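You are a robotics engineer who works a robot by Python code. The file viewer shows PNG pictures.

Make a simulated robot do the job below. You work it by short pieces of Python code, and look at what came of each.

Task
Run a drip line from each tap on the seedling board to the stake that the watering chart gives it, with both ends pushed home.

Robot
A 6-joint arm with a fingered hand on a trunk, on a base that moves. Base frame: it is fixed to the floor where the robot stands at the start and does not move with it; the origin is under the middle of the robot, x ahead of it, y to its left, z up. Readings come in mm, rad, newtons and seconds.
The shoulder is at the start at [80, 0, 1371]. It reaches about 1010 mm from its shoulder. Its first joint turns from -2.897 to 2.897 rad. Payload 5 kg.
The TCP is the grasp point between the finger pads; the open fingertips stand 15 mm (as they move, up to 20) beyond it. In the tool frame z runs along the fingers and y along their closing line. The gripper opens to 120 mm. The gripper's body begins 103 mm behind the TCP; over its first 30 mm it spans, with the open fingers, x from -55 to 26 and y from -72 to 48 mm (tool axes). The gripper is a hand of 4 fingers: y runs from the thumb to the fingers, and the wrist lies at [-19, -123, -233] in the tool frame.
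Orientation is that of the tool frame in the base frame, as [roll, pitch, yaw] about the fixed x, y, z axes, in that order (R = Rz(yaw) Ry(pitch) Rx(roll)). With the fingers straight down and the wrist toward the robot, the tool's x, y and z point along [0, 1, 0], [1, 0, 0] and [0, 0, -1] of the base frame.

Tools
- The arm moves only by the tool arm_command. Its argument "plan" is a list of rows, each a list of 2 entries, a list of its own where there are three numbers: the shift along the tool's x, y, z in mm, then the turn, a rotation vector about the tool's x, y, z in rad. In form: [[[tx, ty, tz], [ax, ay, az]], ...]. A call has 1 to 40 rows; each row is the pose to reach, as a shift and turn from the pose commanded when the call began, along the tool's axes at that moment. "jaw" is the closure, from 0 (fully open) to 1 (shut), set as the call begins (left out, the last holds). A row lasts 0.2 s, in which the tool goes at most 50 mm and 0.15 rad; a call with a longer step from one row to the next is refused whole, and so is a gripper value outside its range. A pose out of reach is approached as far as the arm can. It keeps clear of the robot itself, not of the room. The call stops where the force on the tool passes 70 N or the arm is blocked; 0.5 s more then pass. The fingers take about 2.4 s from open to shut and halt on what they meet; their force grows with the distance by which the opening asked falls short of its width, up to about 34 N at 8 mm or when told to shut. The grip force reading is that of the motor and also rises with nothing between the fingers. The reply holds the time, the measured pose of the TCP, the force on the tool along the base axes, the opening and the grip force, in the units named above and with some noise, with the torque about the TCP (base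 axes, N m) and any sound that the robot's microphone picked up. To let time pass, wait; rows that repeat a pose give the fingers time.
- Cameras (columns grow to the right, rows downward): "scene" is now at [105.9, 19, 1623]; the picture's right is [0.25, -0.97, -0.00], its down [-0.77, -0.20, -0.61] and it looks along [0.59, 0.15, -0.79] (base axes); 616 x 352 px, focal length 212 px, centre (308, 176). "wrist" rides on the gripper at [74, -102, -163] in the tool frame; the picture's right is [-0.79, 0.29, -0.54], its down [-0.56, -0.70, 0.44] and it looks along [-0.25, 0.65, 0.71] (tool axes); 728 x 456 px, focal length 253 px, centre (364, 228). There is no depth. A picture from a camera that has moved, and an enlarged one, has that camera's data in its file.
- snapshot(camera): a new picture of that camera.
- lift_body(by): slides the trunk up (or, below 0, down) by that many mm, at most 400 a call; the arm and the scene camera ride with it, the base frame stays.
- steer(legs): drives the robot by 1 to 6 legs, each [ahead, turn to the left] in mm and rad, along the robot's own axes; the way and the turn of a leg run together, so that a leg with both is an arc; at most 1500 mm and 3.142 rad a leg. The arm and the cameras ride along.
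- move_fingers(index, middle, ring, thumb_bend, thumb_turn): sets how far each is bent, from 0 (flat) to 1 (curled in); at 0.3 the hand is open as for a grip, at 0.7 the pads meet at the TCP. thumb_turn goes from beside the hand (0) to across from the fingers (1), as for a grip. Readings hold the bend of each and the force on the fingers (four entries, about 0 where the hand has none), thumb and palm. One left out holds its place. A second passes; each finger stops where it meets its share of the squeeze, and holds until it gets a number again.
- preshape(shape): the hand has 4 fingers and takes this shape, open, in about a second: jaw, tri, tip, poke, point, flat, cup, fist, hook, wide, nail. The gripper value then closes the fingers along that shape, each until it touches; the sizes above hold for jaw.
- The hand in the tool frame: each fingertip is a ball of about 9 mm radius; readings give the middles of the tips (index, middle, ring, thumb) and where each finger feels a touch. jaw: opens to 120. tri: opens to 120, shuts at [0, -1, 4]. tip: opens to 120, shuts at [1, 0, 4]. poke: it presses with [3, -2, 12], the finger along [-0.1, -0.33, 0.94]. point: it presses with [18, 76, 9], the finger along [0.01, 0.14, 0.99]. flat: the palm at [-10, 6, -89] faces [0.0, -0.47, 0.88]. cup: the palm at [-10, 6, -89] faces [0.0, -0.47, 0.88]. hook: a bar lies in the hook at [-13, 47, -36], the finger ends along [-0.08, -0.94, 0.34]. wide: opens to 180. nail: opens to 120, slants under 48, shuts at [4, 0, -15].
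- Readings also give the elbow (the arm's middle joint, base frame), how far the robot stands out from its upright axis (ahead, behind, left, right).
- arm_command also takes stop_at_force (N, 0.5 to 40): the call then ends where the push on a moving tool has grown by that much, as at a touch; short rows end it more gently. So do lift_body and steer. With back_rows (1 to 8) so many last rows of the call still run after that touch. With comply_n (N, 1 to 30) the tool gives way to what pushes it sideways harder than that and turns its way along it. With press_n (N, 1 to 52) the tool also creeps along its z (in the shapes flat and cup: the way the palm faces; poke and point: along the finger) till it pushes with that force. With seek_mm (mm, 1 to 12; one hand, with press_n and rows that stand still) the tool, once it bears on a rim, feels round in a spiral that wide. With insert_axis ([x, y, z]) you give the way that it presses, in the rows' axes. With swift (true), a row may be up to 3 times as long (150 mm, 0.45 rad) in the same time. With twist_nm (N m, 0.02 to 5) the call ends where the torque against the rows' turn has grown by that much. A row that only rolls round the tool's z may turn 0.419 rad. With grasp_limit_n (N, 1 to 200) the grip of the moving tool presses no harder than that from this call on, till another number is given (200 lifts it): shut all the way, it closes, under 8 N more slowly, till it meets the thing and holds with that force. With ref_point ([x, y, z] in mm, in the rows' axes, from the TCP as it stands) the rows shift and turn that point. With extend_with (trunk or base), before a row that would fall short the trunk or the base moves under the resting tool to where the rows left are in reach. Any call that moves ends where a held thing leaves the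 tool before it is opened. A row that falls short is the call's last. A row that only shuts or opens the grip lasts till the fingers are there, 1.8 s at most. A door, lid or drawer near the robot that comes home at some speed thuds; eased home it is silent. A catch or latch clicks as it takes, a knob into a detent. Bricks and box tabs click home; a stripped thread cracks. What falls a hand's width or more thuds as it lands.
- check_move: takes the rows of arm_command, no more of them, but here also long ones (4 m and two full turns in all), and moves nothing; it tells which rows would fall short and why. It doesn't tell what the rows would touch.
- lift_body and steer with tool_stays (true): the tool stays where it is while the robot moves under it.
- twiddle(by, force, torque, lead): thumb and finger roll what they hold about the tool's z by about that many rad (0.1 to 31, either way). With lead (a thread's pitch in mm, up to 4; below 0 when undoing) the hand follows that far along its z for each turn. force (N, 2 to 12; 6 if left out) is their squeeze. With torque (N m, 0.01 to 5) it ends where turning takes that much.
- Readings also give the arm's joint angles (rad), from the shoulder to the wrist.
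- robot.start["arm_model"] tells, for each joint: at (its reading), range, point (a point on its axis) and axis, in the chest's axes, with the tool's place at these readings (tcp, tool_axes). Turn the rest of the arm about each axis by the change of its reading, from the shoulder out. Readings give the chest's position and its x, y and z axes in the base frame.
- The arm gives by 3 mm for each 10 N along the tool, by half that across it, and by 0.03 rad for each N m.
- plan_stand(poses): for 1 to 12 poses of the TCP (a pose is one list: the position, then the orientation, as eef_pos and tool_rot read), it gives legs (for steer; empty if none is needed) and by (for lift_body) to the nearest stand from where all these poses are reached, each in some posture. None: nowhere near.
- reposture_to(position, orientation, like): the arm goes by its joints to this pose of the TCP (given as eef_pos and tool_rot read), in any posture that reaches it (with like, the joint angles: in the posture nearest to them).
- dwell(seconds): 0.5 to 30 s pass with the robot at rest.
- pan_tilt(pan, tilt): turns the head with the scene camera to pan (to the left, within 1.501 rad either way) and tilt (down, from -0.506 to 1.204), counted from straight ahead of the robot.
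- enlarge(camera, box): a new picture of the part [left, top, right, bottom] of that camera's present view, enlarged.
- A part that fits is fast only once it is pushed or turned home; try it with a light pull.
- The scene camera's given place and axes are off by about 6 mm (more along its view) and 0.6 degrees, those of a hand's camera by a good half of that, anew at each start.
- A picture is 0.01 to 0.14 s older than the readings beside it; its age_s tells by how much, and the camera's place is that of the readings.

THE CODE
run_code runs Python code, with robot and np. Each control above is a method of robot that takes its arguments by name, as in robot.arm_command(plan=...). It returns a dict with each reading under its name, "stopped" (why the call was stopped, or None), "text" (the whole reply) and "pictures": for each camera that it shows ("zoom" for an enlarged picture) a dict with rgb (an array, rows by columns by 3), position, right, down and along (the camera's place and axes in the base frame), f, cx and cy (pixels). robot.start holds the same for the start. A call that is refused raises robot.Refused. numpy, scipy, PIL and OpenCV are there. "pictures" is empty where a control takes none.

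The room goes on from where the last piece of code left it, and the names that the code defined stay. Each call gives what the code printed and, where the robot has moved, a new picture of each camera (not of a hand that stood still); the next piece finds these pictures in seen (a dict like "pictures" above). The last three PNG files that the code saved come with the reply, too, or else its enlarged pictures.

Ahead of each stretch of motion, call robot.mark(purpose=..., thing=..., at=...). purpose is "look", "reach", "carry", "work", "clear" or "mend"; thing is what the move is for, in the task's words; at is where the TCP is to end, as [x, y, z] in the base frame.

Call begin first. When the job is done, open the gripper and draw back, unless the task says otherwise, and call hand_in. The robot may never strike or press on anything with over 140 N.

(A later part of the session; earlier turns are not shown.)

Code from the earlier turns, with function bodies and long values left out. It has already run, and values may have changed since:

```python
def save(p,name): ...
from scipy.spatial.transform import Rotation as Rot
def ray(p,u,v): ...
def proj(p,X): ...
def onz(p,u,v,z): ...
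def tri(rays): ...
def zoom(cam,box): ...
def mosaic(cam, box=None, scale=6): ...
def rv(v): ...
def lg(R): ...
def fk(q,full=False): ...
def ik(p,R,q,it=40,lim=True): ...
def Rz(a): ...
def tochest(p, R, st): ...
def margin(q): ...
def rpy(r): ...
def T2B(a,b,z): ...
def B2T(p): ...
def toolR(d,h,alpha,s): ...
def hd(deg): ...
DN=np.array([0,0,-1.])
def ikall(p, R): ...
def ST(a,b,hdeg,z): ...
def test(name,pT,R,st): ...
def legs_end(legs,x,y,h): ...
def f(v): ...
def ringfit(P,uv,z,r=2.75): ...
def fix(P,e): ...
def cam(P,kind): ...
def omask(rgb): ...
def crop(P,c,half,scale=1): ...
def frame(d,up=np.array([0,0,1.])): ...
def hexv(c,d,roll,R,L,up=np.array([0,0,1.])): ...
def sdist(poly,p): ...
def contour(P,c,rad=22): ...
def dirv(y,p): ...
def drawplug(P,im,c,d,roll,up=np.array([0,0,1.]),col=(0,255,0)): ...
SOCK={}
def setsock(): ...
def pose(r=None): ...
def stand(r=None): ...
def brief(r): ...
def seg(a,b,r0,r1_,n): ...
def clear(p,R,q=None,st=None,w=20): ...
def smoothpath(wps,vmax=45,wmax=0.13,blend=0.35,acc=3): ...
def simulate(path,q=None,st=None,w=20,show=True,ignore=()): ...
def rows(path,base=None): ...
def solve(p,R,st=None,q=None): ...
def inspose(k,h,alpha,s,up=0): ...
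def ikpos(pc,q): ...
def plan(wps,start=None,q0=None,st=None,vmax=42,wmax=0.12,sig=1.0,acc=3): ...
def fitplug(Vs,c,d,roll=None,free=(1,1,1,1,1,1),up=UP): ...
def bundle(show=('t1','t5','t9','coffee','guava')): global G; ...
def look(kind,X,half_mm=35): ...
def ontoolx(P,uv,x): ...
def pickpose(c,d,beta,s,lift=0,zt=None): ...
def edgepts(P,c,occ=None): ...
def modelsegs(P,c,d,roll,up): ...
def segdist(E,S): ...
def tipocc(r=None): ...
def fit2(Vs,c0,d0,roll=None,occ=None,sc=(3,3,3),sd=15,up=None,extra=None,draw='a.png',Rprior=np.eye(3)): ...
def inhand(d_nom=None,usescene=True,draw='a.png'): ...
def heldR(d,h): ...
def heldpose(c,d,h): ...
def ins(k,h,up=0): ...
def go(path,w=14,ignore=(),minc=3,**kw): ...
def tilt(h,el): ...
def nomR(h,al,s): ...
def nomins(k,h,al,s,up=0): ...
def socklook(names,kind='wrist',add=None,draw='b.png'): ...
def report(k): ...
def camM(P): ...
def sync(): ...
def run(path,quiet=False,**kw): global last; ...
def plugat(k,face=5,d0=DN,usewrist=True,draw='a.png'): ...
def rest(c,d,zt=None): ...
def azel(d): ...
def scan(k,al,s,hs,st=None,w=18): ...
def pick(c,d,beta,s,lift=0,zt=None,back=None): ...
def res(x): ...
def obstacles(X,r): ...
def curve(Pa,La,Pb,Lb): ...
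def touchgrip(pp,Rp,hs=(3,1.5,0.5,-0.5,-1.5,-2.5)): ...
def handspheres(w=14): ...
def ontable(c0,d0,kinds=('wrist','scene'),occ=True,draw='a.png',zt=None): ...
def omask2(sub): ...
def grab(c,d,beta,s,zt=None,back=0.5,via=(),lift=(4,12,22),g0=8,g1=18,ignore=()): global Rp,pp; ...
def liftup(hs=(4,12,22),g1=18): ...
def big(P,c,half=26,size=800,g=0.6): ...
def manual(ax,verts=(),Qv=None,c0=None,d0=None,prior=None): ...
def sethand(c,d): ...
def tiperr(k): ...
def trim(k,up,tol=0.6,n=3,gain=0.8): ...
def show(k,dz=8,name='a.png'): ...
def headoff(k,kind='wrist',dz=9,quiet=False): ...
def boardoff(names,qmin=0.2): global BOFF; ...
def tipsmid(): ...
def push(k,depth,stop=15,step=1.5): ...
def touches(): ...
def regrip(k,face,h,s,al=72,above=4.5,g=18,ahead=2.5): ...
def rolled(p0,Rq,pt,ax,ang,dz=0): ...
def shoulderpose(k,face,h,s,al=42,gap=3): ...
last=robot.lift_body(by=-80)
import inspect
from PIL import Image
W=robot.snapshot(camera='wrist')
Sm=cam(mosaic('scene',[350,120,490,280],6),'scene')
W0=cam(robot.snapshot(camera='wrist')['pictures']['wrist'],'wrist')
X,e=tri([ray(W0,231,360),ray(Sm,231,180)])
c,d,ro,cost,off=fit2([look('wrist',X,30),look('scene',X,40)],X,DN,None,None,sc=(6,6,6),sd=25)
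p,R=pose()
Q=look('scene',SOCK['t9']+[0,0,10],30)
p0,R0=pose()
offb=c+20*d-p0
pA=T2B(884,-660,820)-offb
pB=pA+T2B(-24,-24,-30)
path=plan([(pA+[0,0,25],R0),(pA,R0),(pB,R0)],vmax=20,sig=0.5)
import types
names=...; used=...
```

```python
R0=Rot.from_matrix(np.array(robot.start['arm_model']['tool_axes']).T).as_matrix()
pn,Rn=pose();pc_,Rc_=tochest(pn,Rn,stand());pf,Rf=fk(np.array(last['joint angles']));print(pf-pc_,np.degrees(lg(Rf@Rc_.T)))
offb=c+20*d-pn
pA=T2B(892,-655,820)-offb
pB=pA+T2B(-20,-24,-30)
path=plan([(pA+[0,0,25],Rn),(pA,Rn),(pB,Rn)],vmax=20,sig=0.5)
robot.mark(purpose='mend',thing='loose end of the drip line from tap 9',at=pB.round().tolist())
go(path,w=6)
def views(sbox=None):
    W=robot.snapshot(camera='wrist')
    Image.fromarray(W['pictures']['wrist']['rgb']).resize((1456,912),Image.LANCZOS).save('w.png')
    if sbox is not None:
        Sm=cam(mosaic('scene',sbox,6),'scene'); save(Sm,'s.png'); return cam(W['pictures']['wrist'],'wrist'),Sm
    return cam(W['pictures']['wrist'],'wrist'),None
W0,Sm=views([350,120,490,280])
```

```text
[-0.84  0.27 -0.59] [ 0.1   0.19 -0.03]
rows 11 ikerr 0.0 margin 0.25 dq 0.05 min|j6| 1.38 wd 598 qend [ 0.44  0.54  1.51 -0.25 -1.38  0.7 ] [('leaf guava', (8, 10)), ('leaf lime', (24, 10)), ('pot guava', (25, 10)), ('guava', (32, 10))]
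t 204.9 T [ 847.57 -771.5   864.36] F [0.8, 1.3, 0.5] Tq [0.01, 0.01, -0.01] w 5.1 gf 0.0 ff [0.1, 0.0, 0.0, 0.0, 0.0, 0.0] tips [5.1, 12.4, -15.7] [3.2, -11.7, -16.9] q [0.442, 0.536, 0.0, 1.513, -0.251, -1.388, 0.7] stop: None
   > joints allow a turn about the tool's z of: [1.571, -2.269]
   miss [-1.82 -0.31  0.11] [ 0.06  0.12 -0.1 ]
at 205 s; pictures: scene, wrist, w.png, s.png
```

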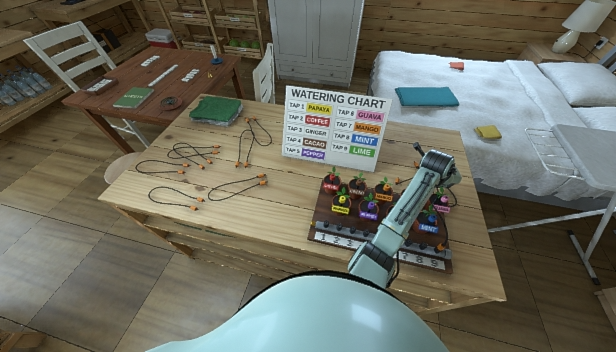

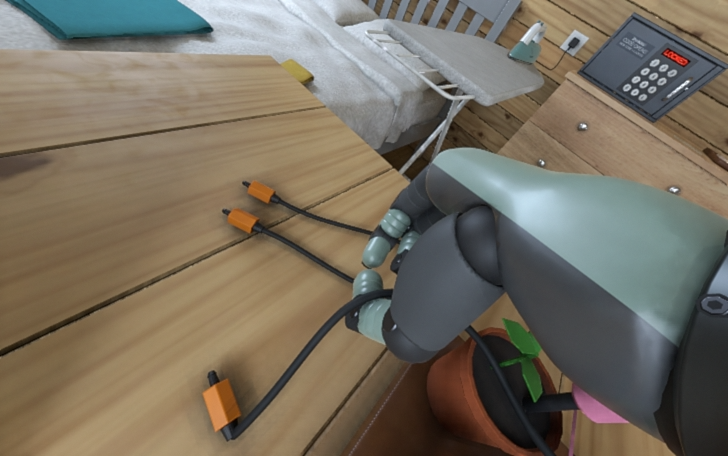

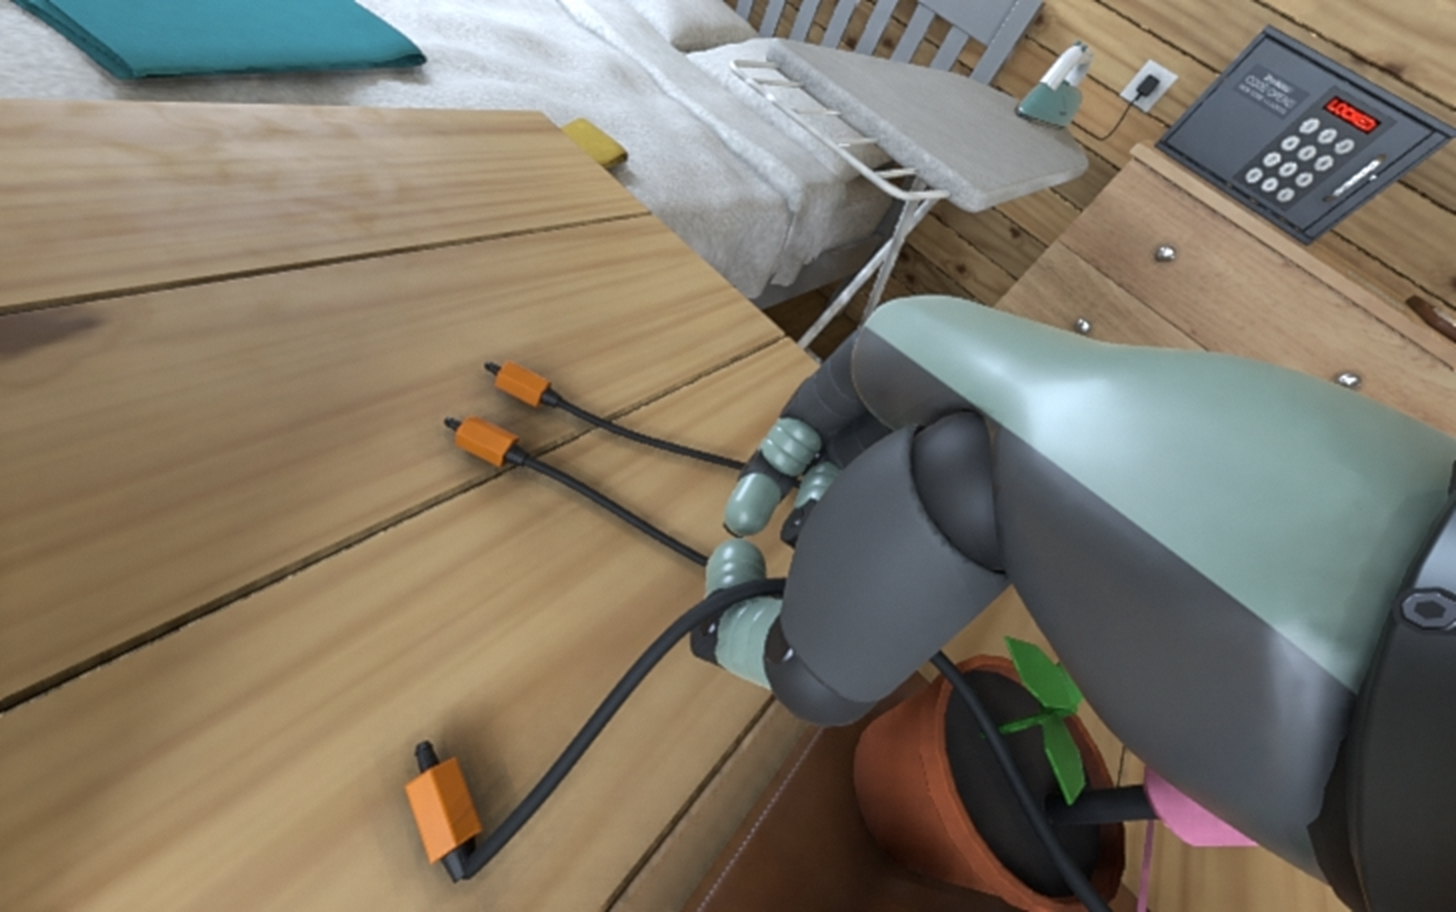

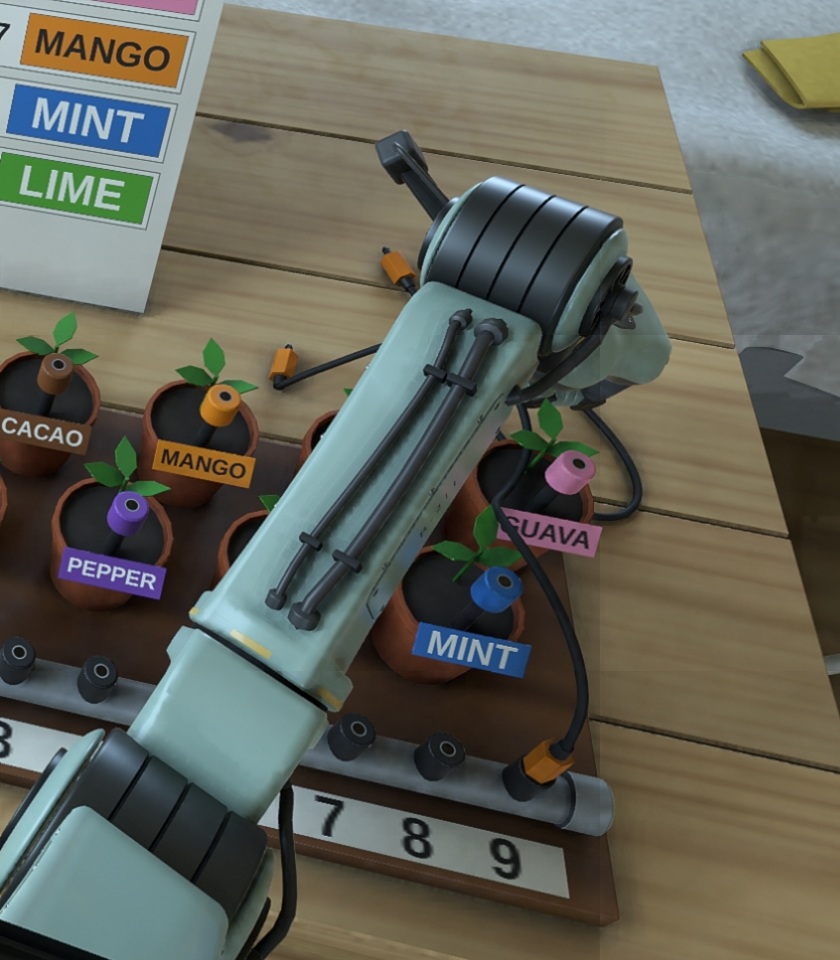

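```python
a_=onz(W0,422/2,745/2,827.5);b_=onz(W0,460/2,875/2,827.5);print(B2T(a_),B2T(b_))
c,d=ontable((a_+b_)/2,(a_-b_)/np.linalg.norm(a_-b_))
pn,Rn=pose()
for u,v in ((560,760),(620,680),(700,610),(770,590)):
    o,dd=ray(W0,u/2,v/2);print([B2T(onz(W0,u/2,v/2,z)) for z in (840,860,880,890)])
print('crook',B2T(pn+Rn@np.array([3,-22,-27])))
```

```text
[ 868.71 -665.19  827.5 ] [ 831.92 -656.17  827.5 ]
plug [ 849.33 -661.49  826.82] (np.float64(-11.5), np.float64(-1.6)) cost 0.066 [-1.28 -0.46]
[array([ 835.78, -691.  ,  840.  ]), array([ 835.37, -687.97,  860.  ]), array([ 834.95, -684.94,  880.  ]), array([ 834.74, -683.42,  890.  ])]
[array([ 841.62, -720.22,  840.  ]), array([ 840.6 , -714.14,  860.  ]), array([ 839.57, -708.05,  880.  ]), array([ 839.06, -705.01,  890.  ])]
[array([ 840.78, -761.64,  840.  ]), array([ 839.85, -751.23,  860.  ]), array([ 838.91, -740.83,  880.  ]), array([ 838.44, -735.62,  890.  ])]
[array([ 826.61, -793.59,  840.  ]), array([ 827.15, -779.85,  860.  ]), array([ 827.69, -766.11,  880.  ]), array([ 827.96, -759.24,  890.  ])]
crook [ 834.71 -752.42  890.68]
at 205 s; pictures: a.png
```

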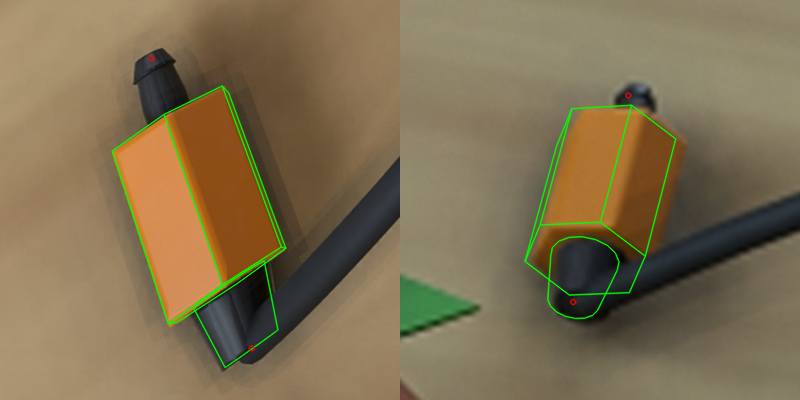

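```python
pn,Rn=pose()
pC=pn+T2B(-2,34,0)
path=plan([(pC,Rn)],vmax=6)
print(len(path))
robot.mark(purpose='mend',thing='cord of the drip line on the thumb',at=pC.round().tolist())
go(path,w=70,jaw=0.4)
W0,Sm=views([350,120,490,280])
```

```text
8
rows 8 ikerr 0.0 margin 0.58 dq 0.01 min|j6| 1.39 wd 596 qend [ 0.39  0.5   1.58 -0.28 -1.43  0.74] [('leaf guava', (3, 5)), ('leaf lime', (12, 7)), ('pot guava', (23, 1)), ('lime', (25, 7))]
t 206.7 T [ 845.75 -738.18  864.33] F [0.5, -0.7, 0.7] Tq [-0.01, -0.02, 0.01] w 71.9 gf 0.0 ff [0.0, 0.1, 0.0, 0.0, 0.0, 0.1] tips [0.1, 45.0, 5.0] [1.3, -46.5, 4.1] q [0.386, 0.501, 0.0, 1.576, -0.284, -1.426, 0.74] stop: None
   > joints allow a turn about the tool's z of: [1.745, -2.443]
   miss [ 0.17 -0.69 -0.04] [-0.1   0.02  0.06]
at 207 s; pictures: scene, wrist, w.png, s.png
```

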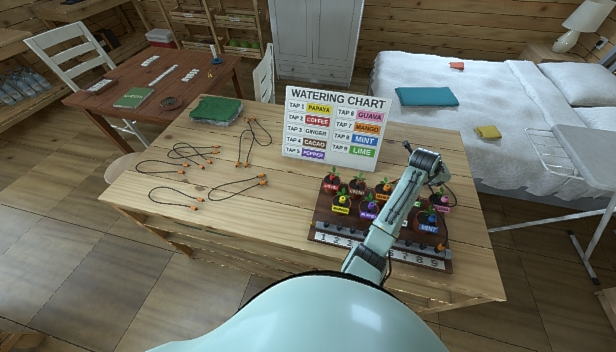

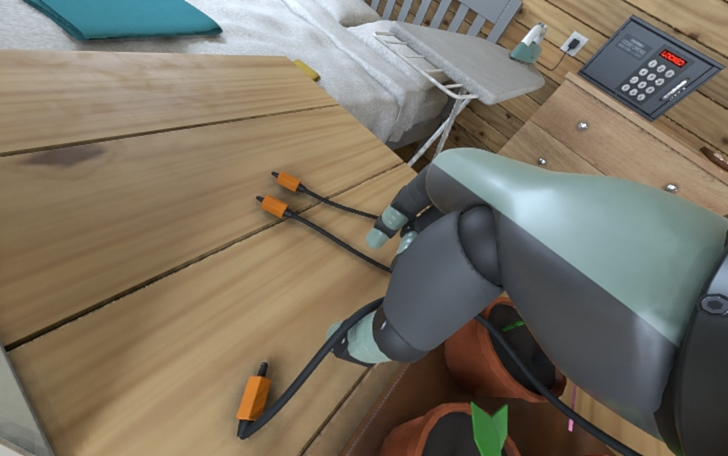

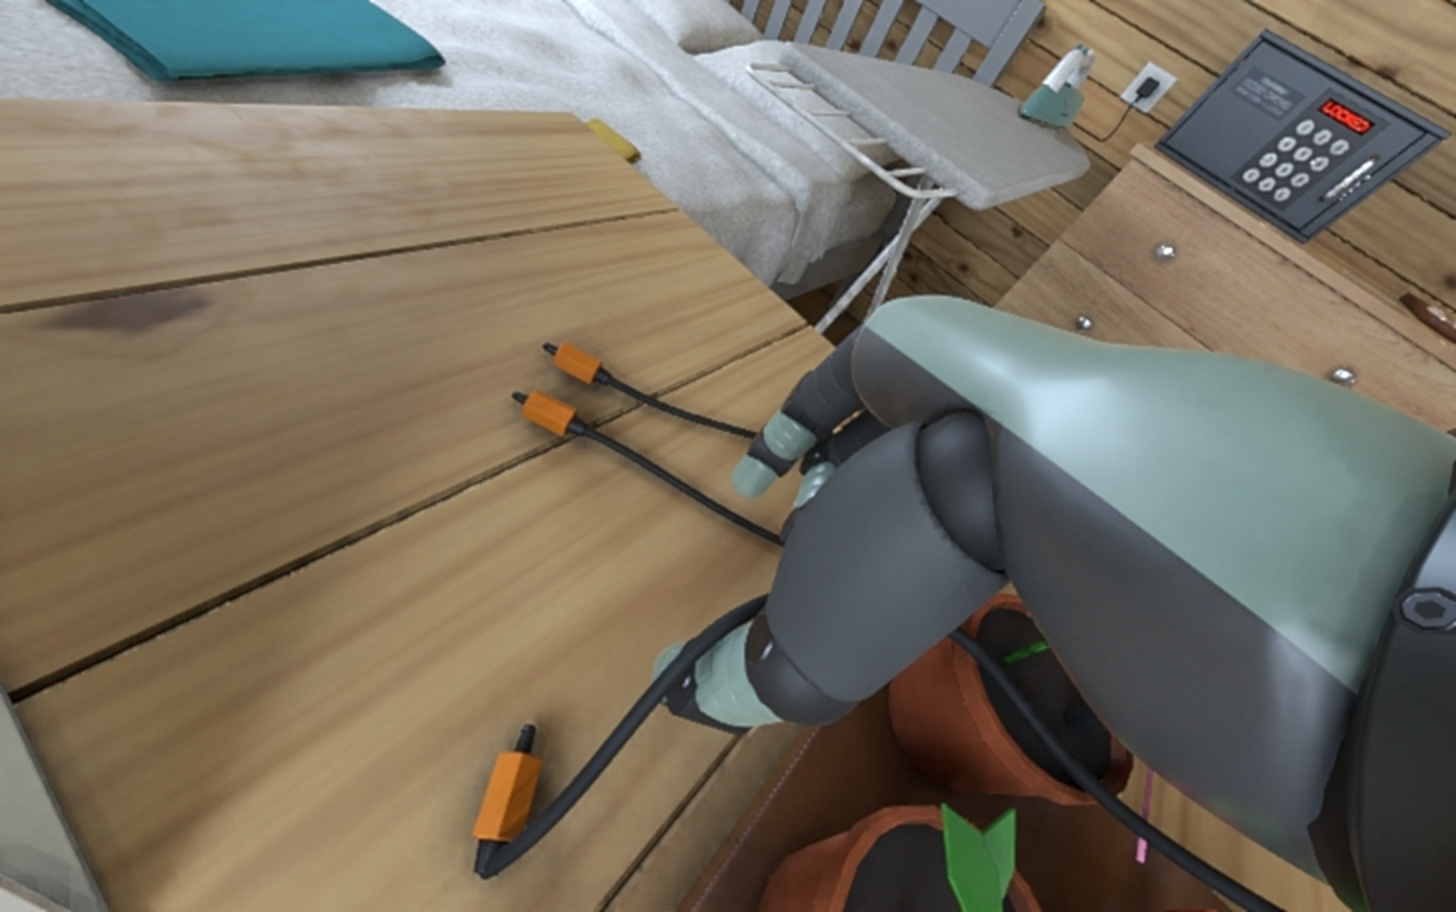

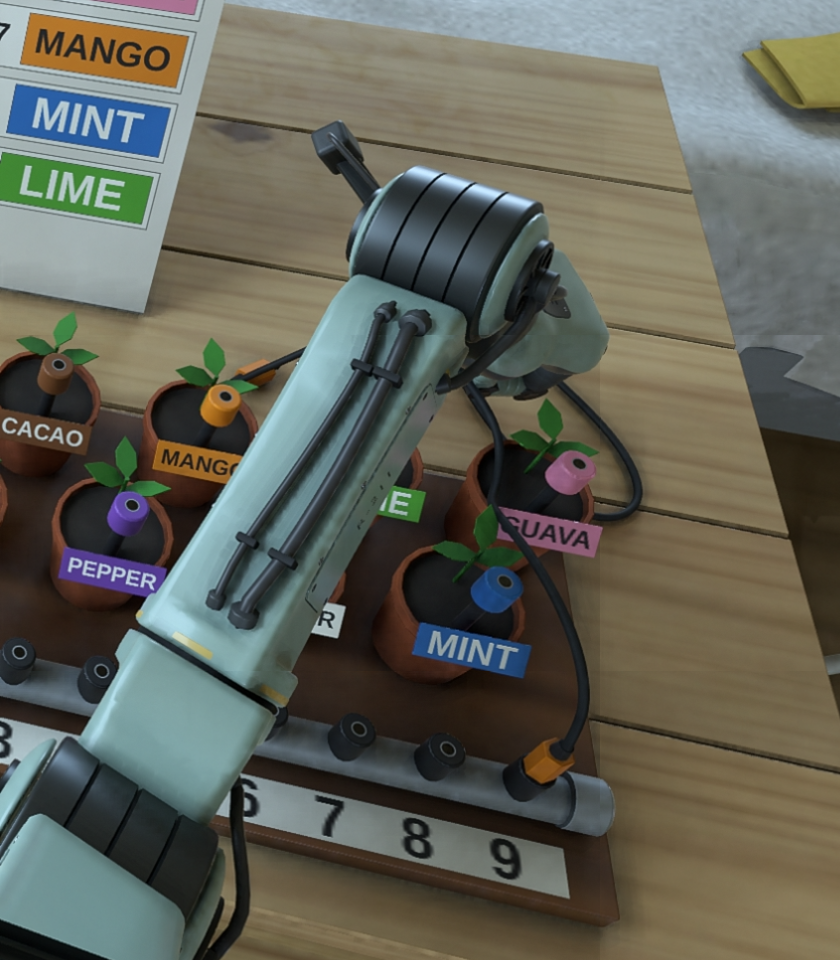

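```python
a_=onz(W0,529/2,727/2,827.5);b_=onz(W0,484/2,872/2,827.5);print(B2T(a_),B2T(b_))
c,d=ontable((a_+b_)/2,(a_-b_)/np.linalg.norm(a_-b_),kinds=('wrist',))
def cv3(Pa,La,Pb,Lb):
    Lb=np.array(Lb,float);U=np.r_[0,np.cumsum(np.linalg.norm(np.diff(Lb,axis=0),axis=1))];u=np.linspace(0,U[-1],300);Lb=np.stack([np.interp(u,U,Lb[:,i]) for i in range(2)],1)
    out=[]
    for a in La:
        best=min((tri([ray(Pa,*a),ray(Pb,*b)]) for b in Lb),key=lambda t:t[1][0]);print(a,B2T(best[0]),round(best[1][0],1));out.append(best[0])
    return np.array(out)
cv3(W0,np.array([(955,637),(1000,680),(1060,760),(1120,812),(1180,858),(1250,900)])/2,Sm,[(468,388),(490,418),(499,445),(495,490),(505,520),(530,555),(560,610)])
cv3(W0,np.array([(500,860),(560,805),(610,750),(660,690)])/2,Sm,[(232,381),(270,365),(305,352),(340,342)])
pn,Rn=pose();print('thumb tip',B2T(pn+Rn@np.array(last['fingertips'][3])))
Z=cam(zoom('wrist',[210,270,500,452]),'wrist');save(Z,'b.png')
```

```text
[ 849.19 -658.01  827.5 ] [ 825.77 -627.69  827.5 ]
plug [ 836.76 -642.65  828.72] (np.float64(-52.2), np.float64(0.8)) cost 0.091 [0. 0.]
[477.5 318.5] [ 779.03 -746.88  914.03] 0.0
[500. 340.] [ 753.73 -762.59  899.02] 0.0
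[530. 380.] [ 716.04 -771.48  883.4 ] 0.0
[560. 406.] [ 706.72 -760.08  899.65] 1.3
[590. 429.] [ 698.62 -753.24  911.37] 1.9
[625. 450.] [ 691.01 -748.47  922.14] 1.3
[250. 430.] [ 825.24 -631.96  838.57] 0.0
[280.  402.5] [ 824.82 -648.27  861.34] 0.0
[305. 375.] [ 826.05 -662.68  876.58] 0.0
[330. 345.] [ 828.15 -678.21  888.25] 0.4
thumb tip [ 827.35 -695.57  859.21]
at 207 s; pictures: a.png, b.png
```

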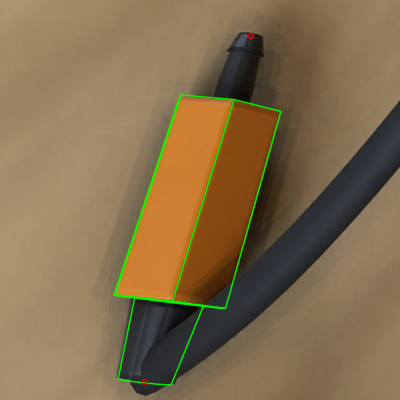

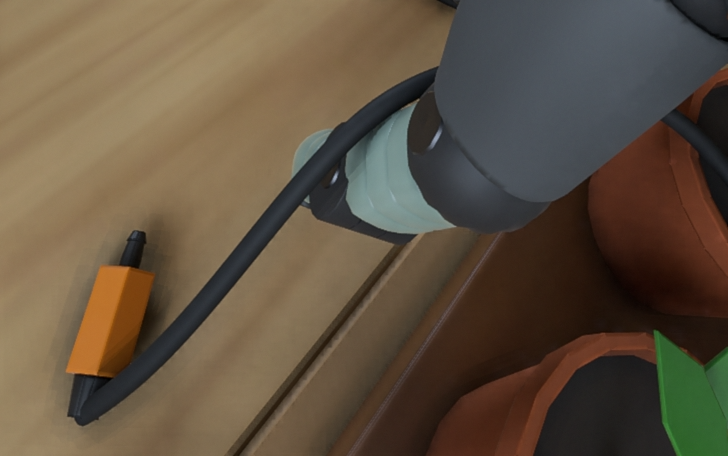

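```python
pn,Rn=pose()
pC=pn+T2B(20,-90,0)
path=plan([(pC,Rn)],vmax=12)
robot.mark(purpose='mend',thing='loose end of the drip line from tap 9',at=pC.round().tolist())
go(path,w=70,minc=0)
W0,Sm=views([350,120,490,280])
```

```text
rows 10 ikerr 0.0 margin 0.59 dq 0.03 min|j6| 1.29 wd 637 qend [ 0.51  0.64  1.33 -0.21 -1.29  0.65] [('leaf guava', (4, 0)), ('leaf lime', (12, 0)), ('pot guava', (26, 1)), ('lime', (27, 0))]
t 209.3 T [ 866.68 -826.93  864.77] F [0.6, -0.7, 0.3] Tq [-0.01, 0.0, -0.01] w 71.9 gf 0.1 ff [0.1, 0.0, 0.1, 0.0, 0.0, 0.1] tips [0.1, 45.0, 5.0] [0.2, -45.6, 4.1] q [0.51, 0.641, 0.0, 1.328, -0.211, -1.295, 0.656] stop: None
   > joints allow a turn about the tool's z of: [1.222, -1.745]
   miss [0.94 1.26 0.45] [ 0.13 -0.08 -0.05]
at 209 s; pictures: scene, wrist, w.png, s.png
```

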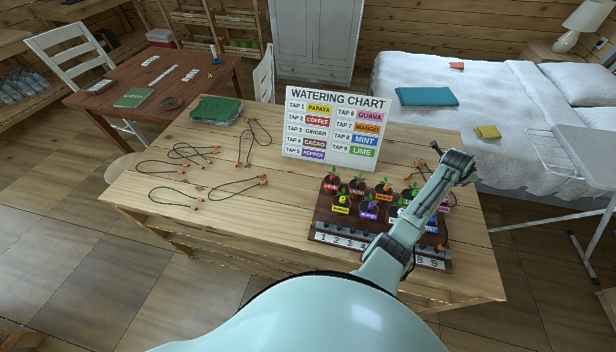

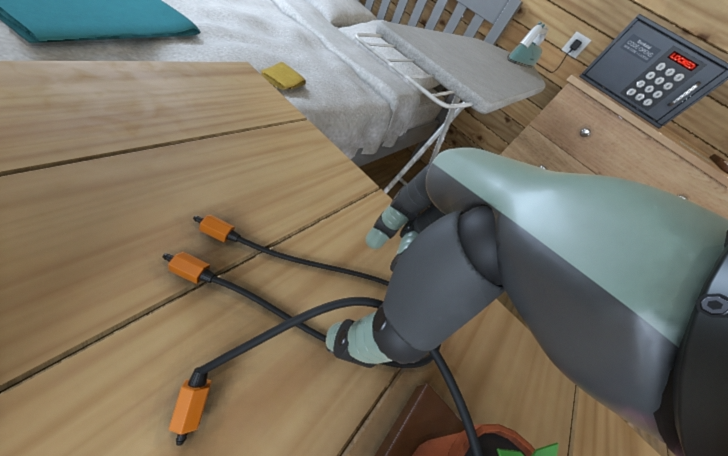

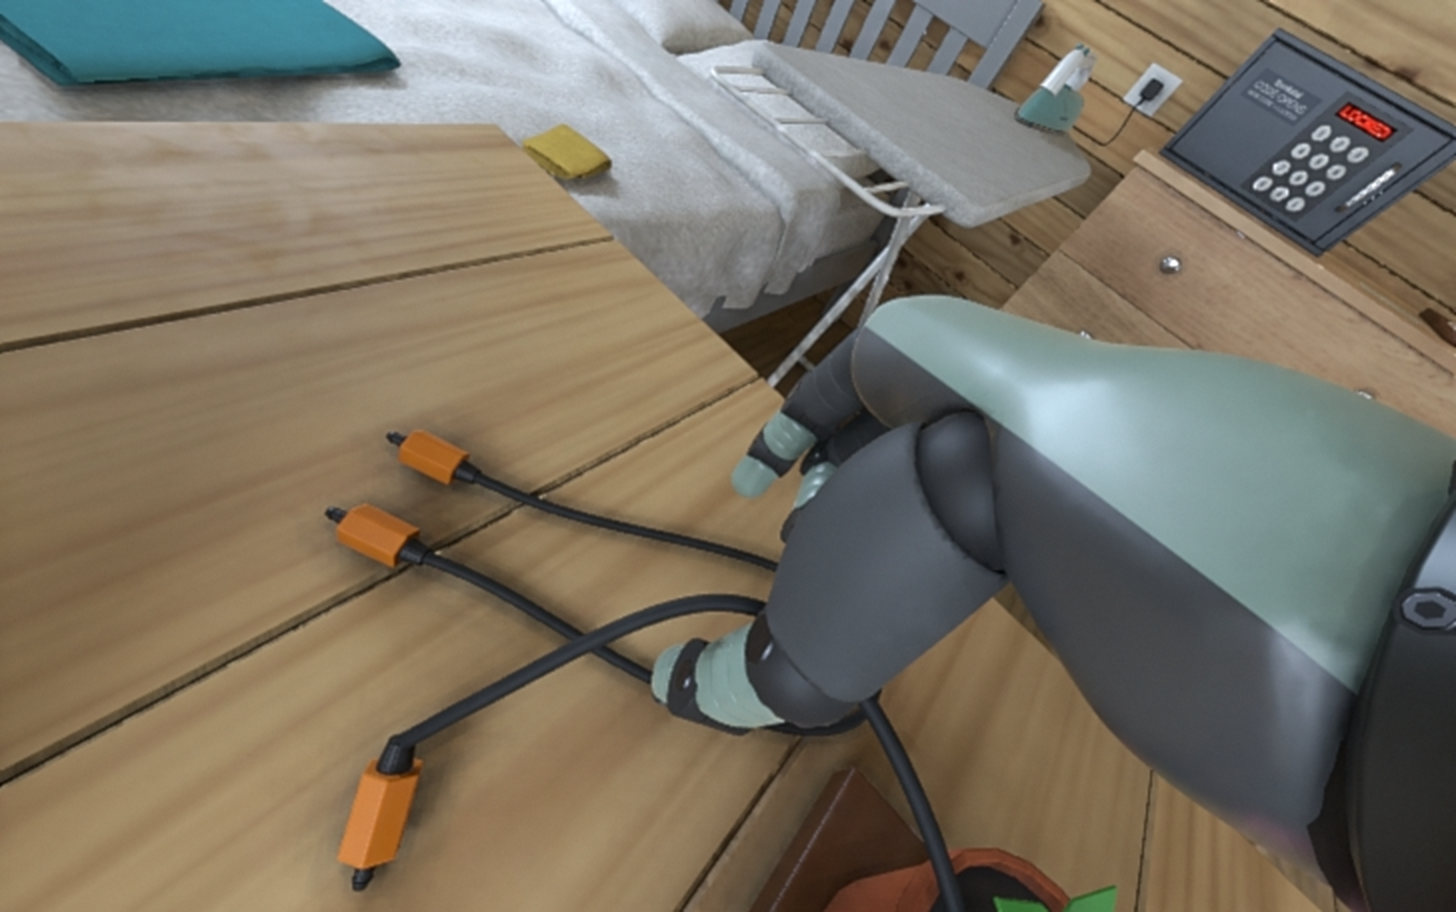

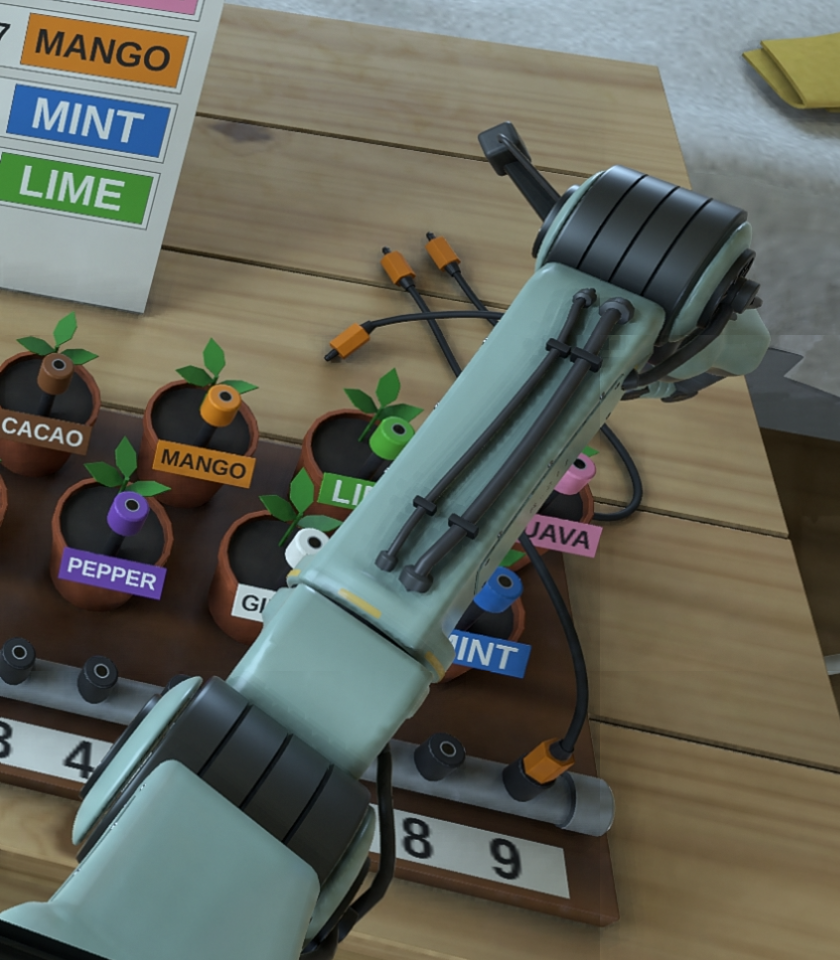

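```python
a_=tri([ray(W0,360/2,886/2),ray(Sm,326,360)]);b_=tri([ray(W0,400/2,742/2),ray(Sm,372,324)]);print(B2T(a_[0]),a_[1],B2T(b_[0]),b_[1])
X=cv3(W0,np.array([(450,715),(520,680),(600,635),(660,610)])/2,Sm,[(372,324),(400,318),(450,314),(500,316),(540,322)])
pn,Rn=pose();print((X-pn)@Rn)
print(last['fingertips'])
Z=cam(zoom('wrist',[290,230,500,362]),'wrist');Image.fromarray((255*(Z['rgb']/255.)**0.6).astype(np.uint8)).save('b.png')
```

```text
[ 867.77 -692.92  821.2 ] [0.4290403633218995, 0.42904036332186485] [ 889.53 -717.01  842.87] [0.41272920894127113, 0.4127292089412018]
[225.  357.5] [ 883.98 -728.73  859.54] 0.0
[260. 340.] [ 876.77 -744.5   876.52] 0.0
[300.  317.5] [ 870.72 -763.75  890.05] 0.0
[330. 305.] [ 864.27 -777.01  900.26] 0.1
[[ 56.4  -80.8   16.11]
 [ 47.15 -69.29  -3.15]
 [ 36.63 -54.23 -19.06]
 [ 27.58 -44.85 -31.38]]
[[0.1, 45.0, 5.0], [-10.9, -4.6, -55.1], [-32.4, -8.1, -66.0], [0.2, -45.6, 4.1]]
at 209 s; pictures: b.png
```

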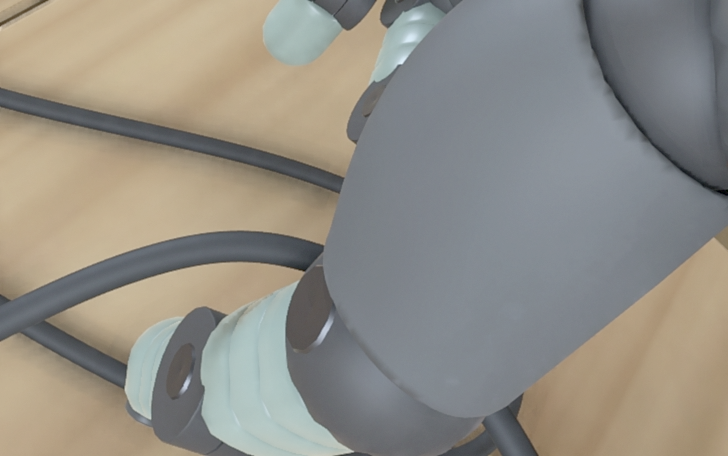

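```python
pn,Rn=pose()
pC=pn+T2B(0,62,72)
path=plan([(pC,Rn)],vmax=14)
robot.mark(purpose='mend',thing='loose end of the drip line from tap 9',at=pC.round().tolist())
go(path,w=70,minc=0)
W0,Sm=views([350,120,490,280])
```

```text
rows 9 ikerr 0.0 margin 0.48 dq 0.04 min|j6| 1.30 wd 635 qend [ 0.42  0.64  1.55 -0.26 -1.53  0.69] [('leaf guava', (19, 0)), ('guava', (40, 0)), ('ginger', (43, 0)), ('leaf lime', (48, 7))]
t 211.4 T [ 866.6  -764.53  935.98] F [-1.4, -0.2, 0.1] Tq [-0.03, -0.02, -0.01] w 71.9 gf 0.1 ff [0.0, 0.0, 0.1, 0.0, 0.0, 0.0] tips [0.1, 45.0, 5.0] [0.2, -45.6, 4.1] q [0.415, 0.644, 0.0, 1.546, -0.264, -1.527, 0.686] stop: None
   > joints allow a turn about the tool's z of: [1.571, -2.269]
   miss [-0.08  0.4  -0.8 ] [-0.14  0.14  0.05]
at 212 s; pictures: scene, wrist, w.png, s.png
```

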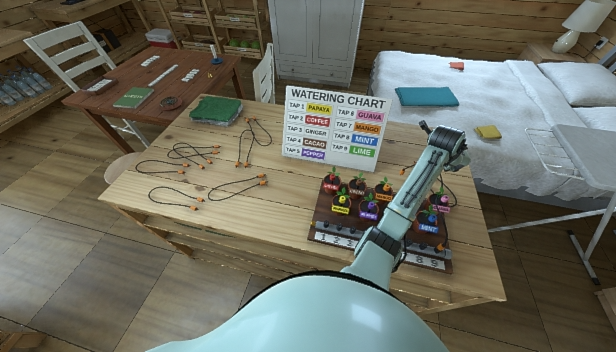

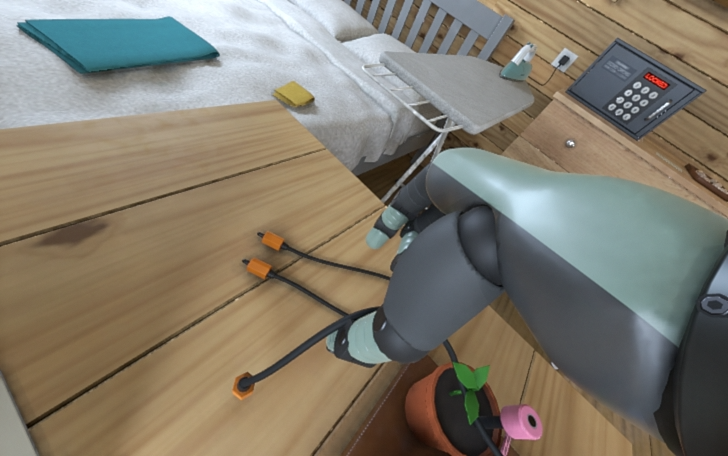

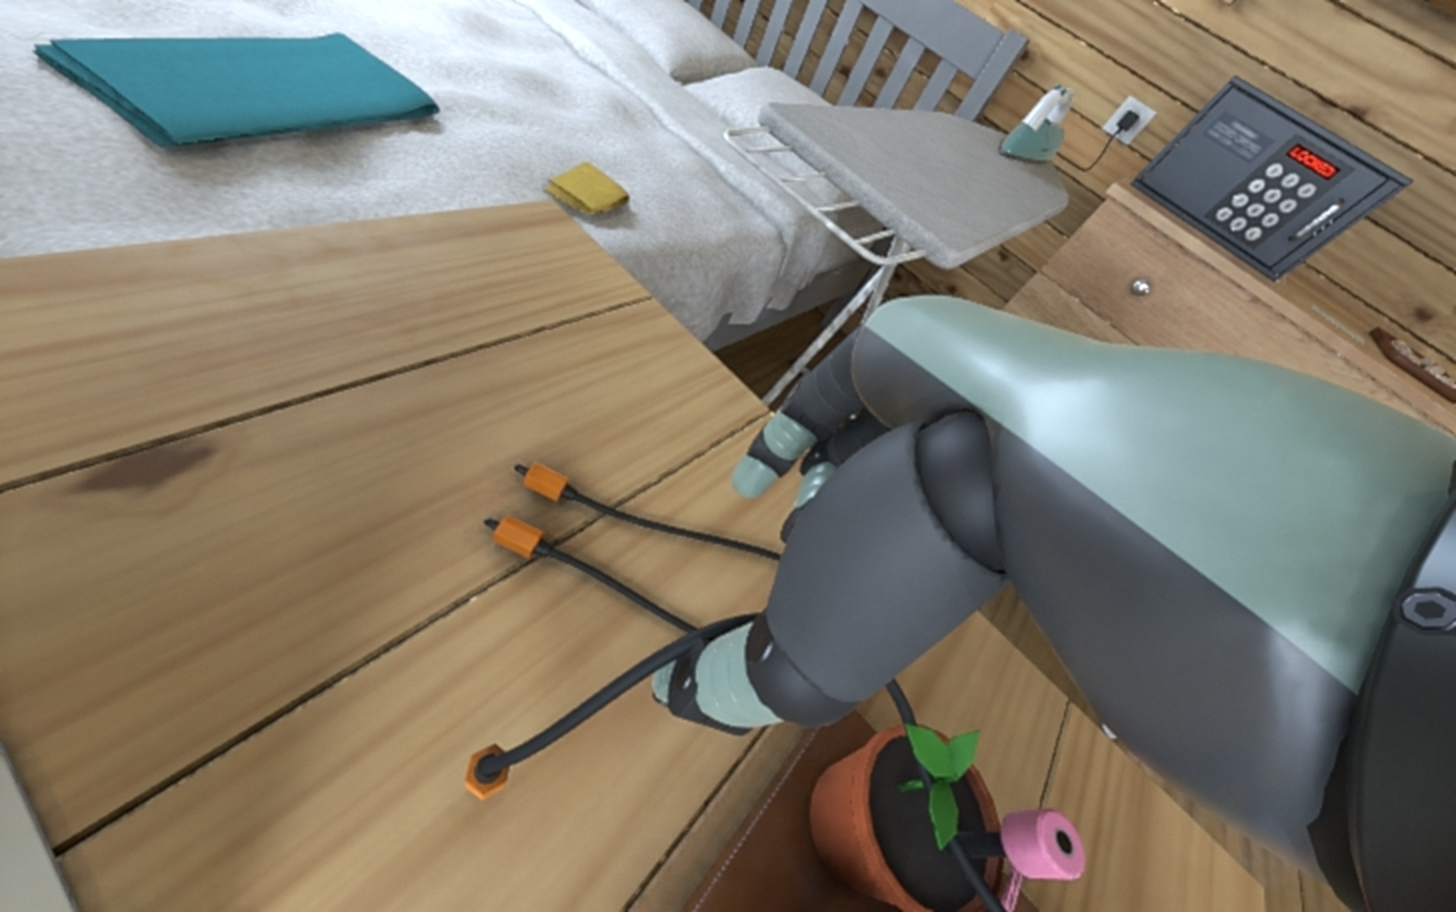

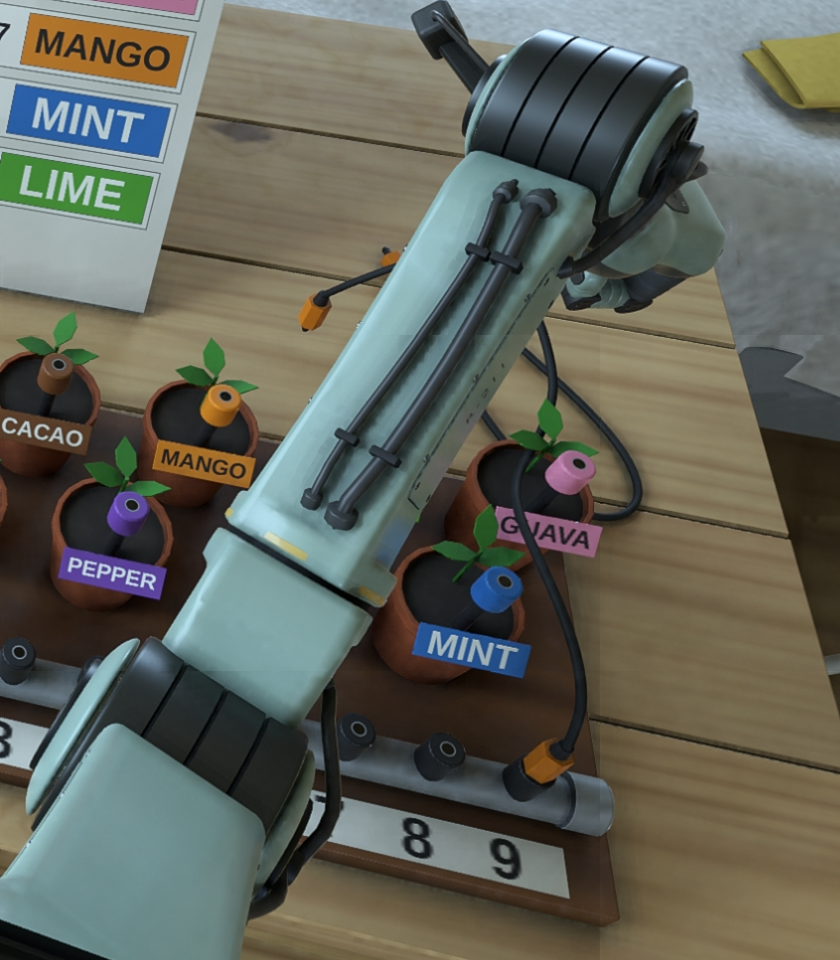

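```python
X,e=tri([ray(W0,243,385),ray(Sm,315,312)]);print(B2T(X),e)
X2=cv3(W0,np.array([(500,762),(560,730),(620,685),(670,652)])/2,Sm,[(322,297),(350,282),(395,267),(430,258)])
pn,Rn=pose();print((X2-pn)@Rn)
X3=cv3(W0,np.array([(893,685),(910,725),(925,790),(960,860),(995,905)])/2,Sm,[(540,320),(550,360),(552,400),(530,450),(518,490),(525,530),(550,580)])
```

```text
[ 871.45 -670.64  864.55] [0.43249918338970494, 0.43249918338974447]
[250. 381.] [ 868.35 -672.9   890.31] 0.0
[280. 365.] [ 861.18 -687.4   920.78] 0.0
[310.  342.5] [ 858.09 -703.62  940.51] 0.0
[335. 326.] [ 855.01 -713.59  951.37] 3.5
[[ 31.03 -82.87  51.51]
 [ 25.32 -72.09  19.25]
 [ 20.02 -58.3   -1.81]
 [ 15.44 -50.37 -13.77]]
[446.5 342.5] [ 793.12 -774.98  944.95] 0.0
[455.  362.5] [ 774.58 -780.15  928.88] 0.1
[462.5 395. ] [ 752.97 -774.02  915.73] 0.0
[480. 430.] [ 707.16 -788.13  876.69] 0.0
[497.5 452.5] [ 701.98 -774.45  896.98] 0.0
at 212 s; pictures: none, as the robot has not moved
```

```python
pn,Rn=pose()
pA=T2B(890,-735,911);pB=T2B(882,-782,866)
path=plan([(pA,Rn),(pB,Rn)],vmax=14,sig=0.4)
robot.mark(purpose='mend',thing='loose end of the drip line from tap 9',at=pB.round().tolist())
go(path,w=70,minc=0)
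W0,Sm=views([350,120,490,280])
```

```text
rows 10 ikerr 0.0 margin 0.48 dq 0.03 min|j6| 1.33 wd 630 qend [ 0.43  0.62  1.36 -0.26 -1.33  0.73] [('leaf guava', (26, 9)), ('ginger', (38, 9)), ('leaf lime', (44, 9)), ('table', (50, 9))]
t 214.6 T [ 882.46 -781.6   865.71] F [-0.6, -0.7, -0.2] Tq [-0.02, -0.01, -0.01] w 71.9 gf 0.0 ff [0.0, 0.0, 0.0, 0.1, 0.0, 0.1] tips [0.1, 45.0, 5.0] [0.2, -45.6, 4.1] q [0.433, 0.625, 0.0, 1.363, -0.26, -1.328, 0.724] stop: None
   > joints allow a turn about the tool's z of: [1.222, -1.92]
   miss [ 0.46  0.4  -0.29] [ 0.01 -0.16 -0.08]
at 215 s; pictures: scene, wrist, w.png, s.png
```

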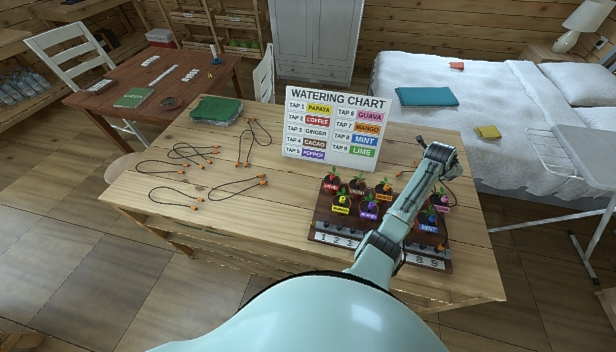

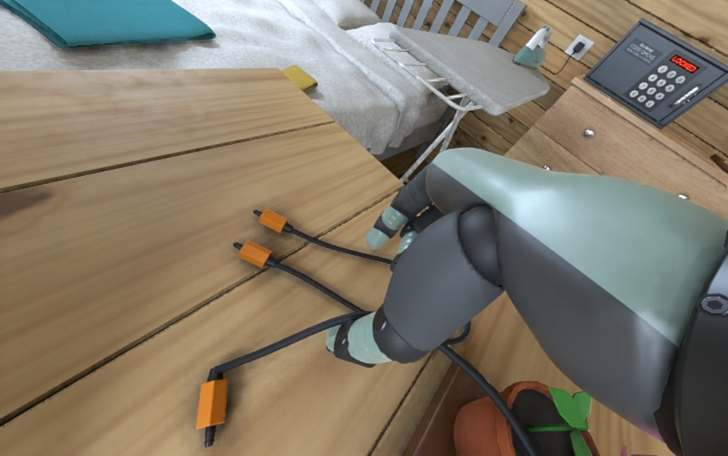

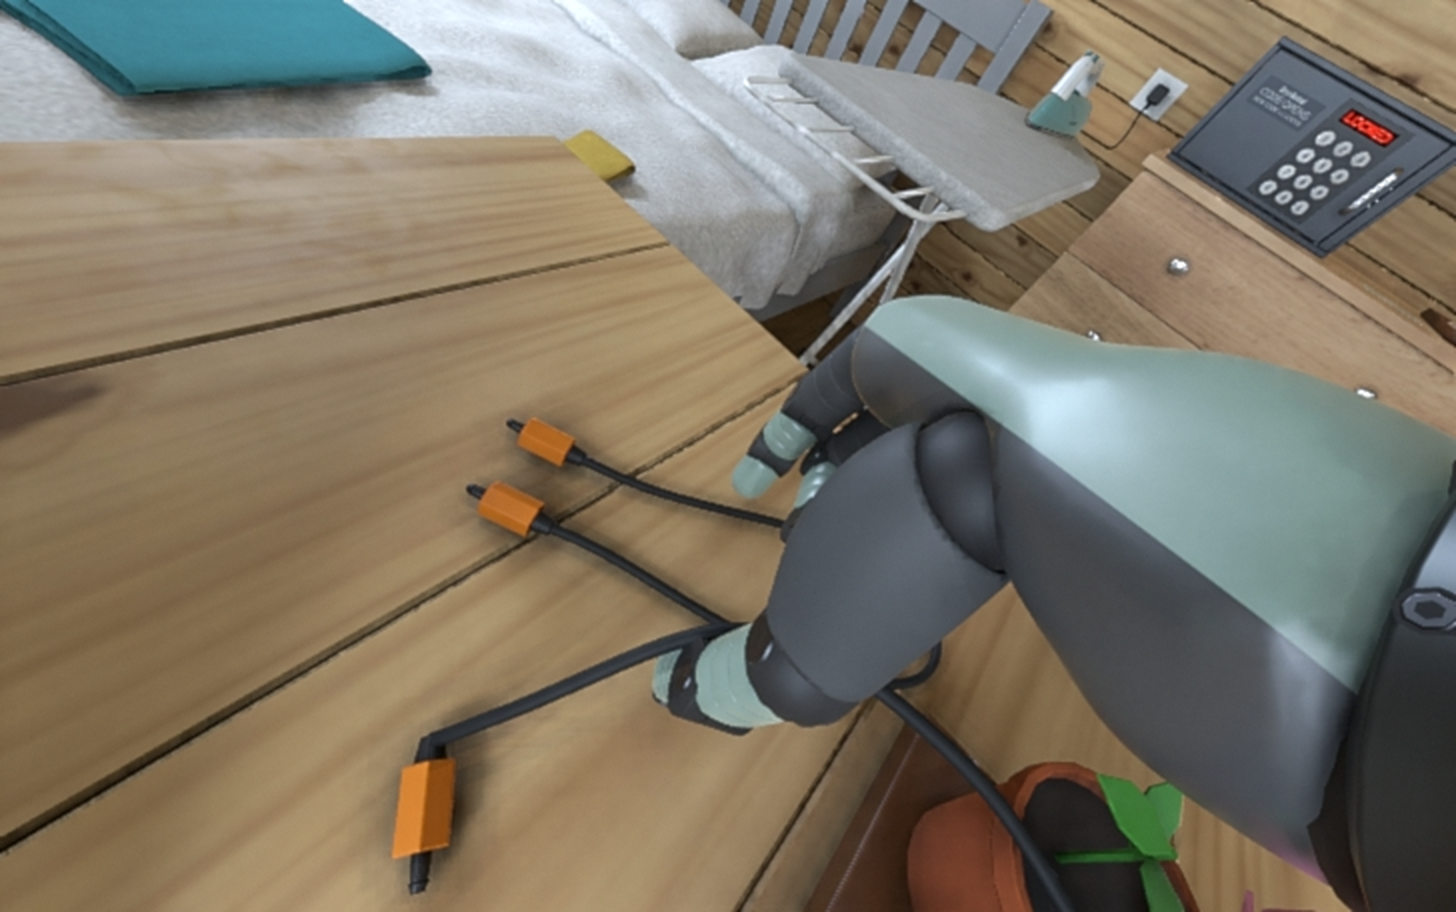

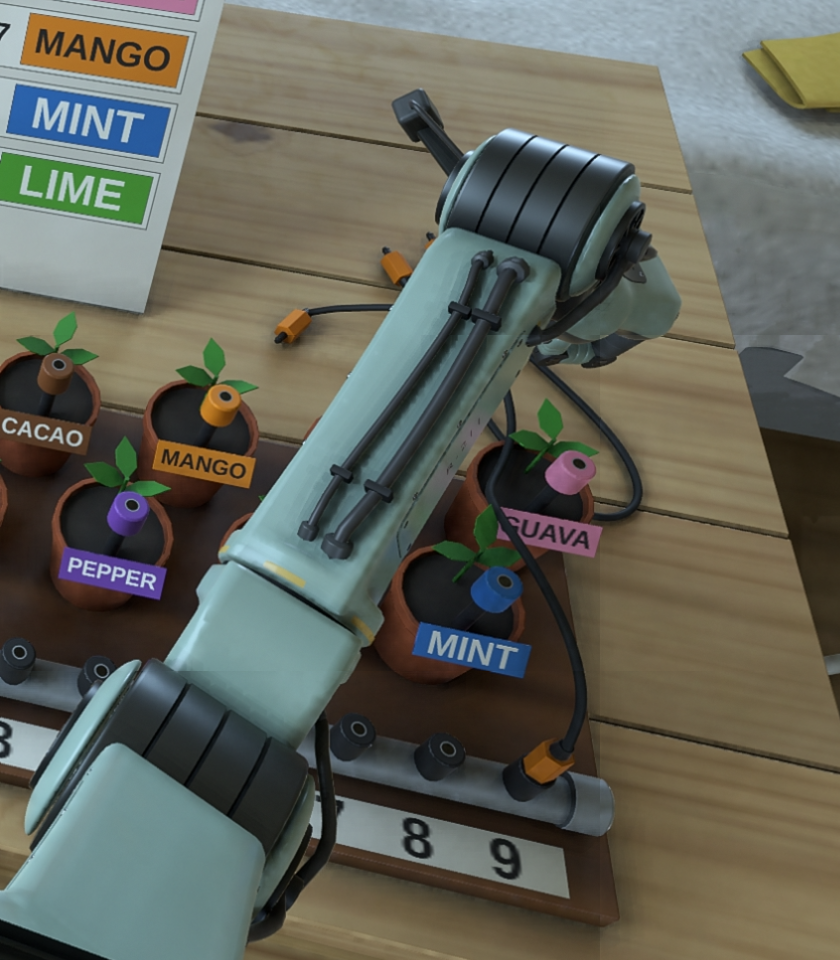

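```python
pn,Rn=pose()
pB=pn+T2B(-16,-16,0)
path=plan([(pB,Rn)],vmax=6,sig=0.4)
robot.mark(purpose='mend',thing='cord of the drip line on the thumb',at=pB.round().tolist())
go(path,w=110,minc=0,jaw=0.0)
W0,Sm=views([350,120,490,280])
```

```text
rows 6 ikerr 0.0 margin 0.68 dq 0.01 min|j6| 1.32 wd 630 qend [ 0.47  0.6   1.4  -0.24 -1.33  0.69] [('leaf guava', (16, 5)), ('ginger', (37, 0)), ('guava', (39, 5)), ('leaf lime', (42, 5))]
t 216.8 T [ 865.56 -799.11  866.69] F [0.1, 0.1, -0.6] Tq [-0.02, 0.05, 0.03] w 107.8 gf 0.1 ff [0.0, 0.1, 0.0, 0.0, 0.0, 0.1] tips [0.0, 67.2, 2.7] [0.0, -69.2, 2.6] q [0.469, 0.607, 0.0, 1.393, -0.236, -1.333, 0.686] stop: None
   > joints allow a turn about the tool's z of: [1.222, -1.92]
   miss [-0.9  -1.51  0.98] [0.11 0.14 0.07]
at 222 s; pictures: scene, wrist, w.png, s.png
```

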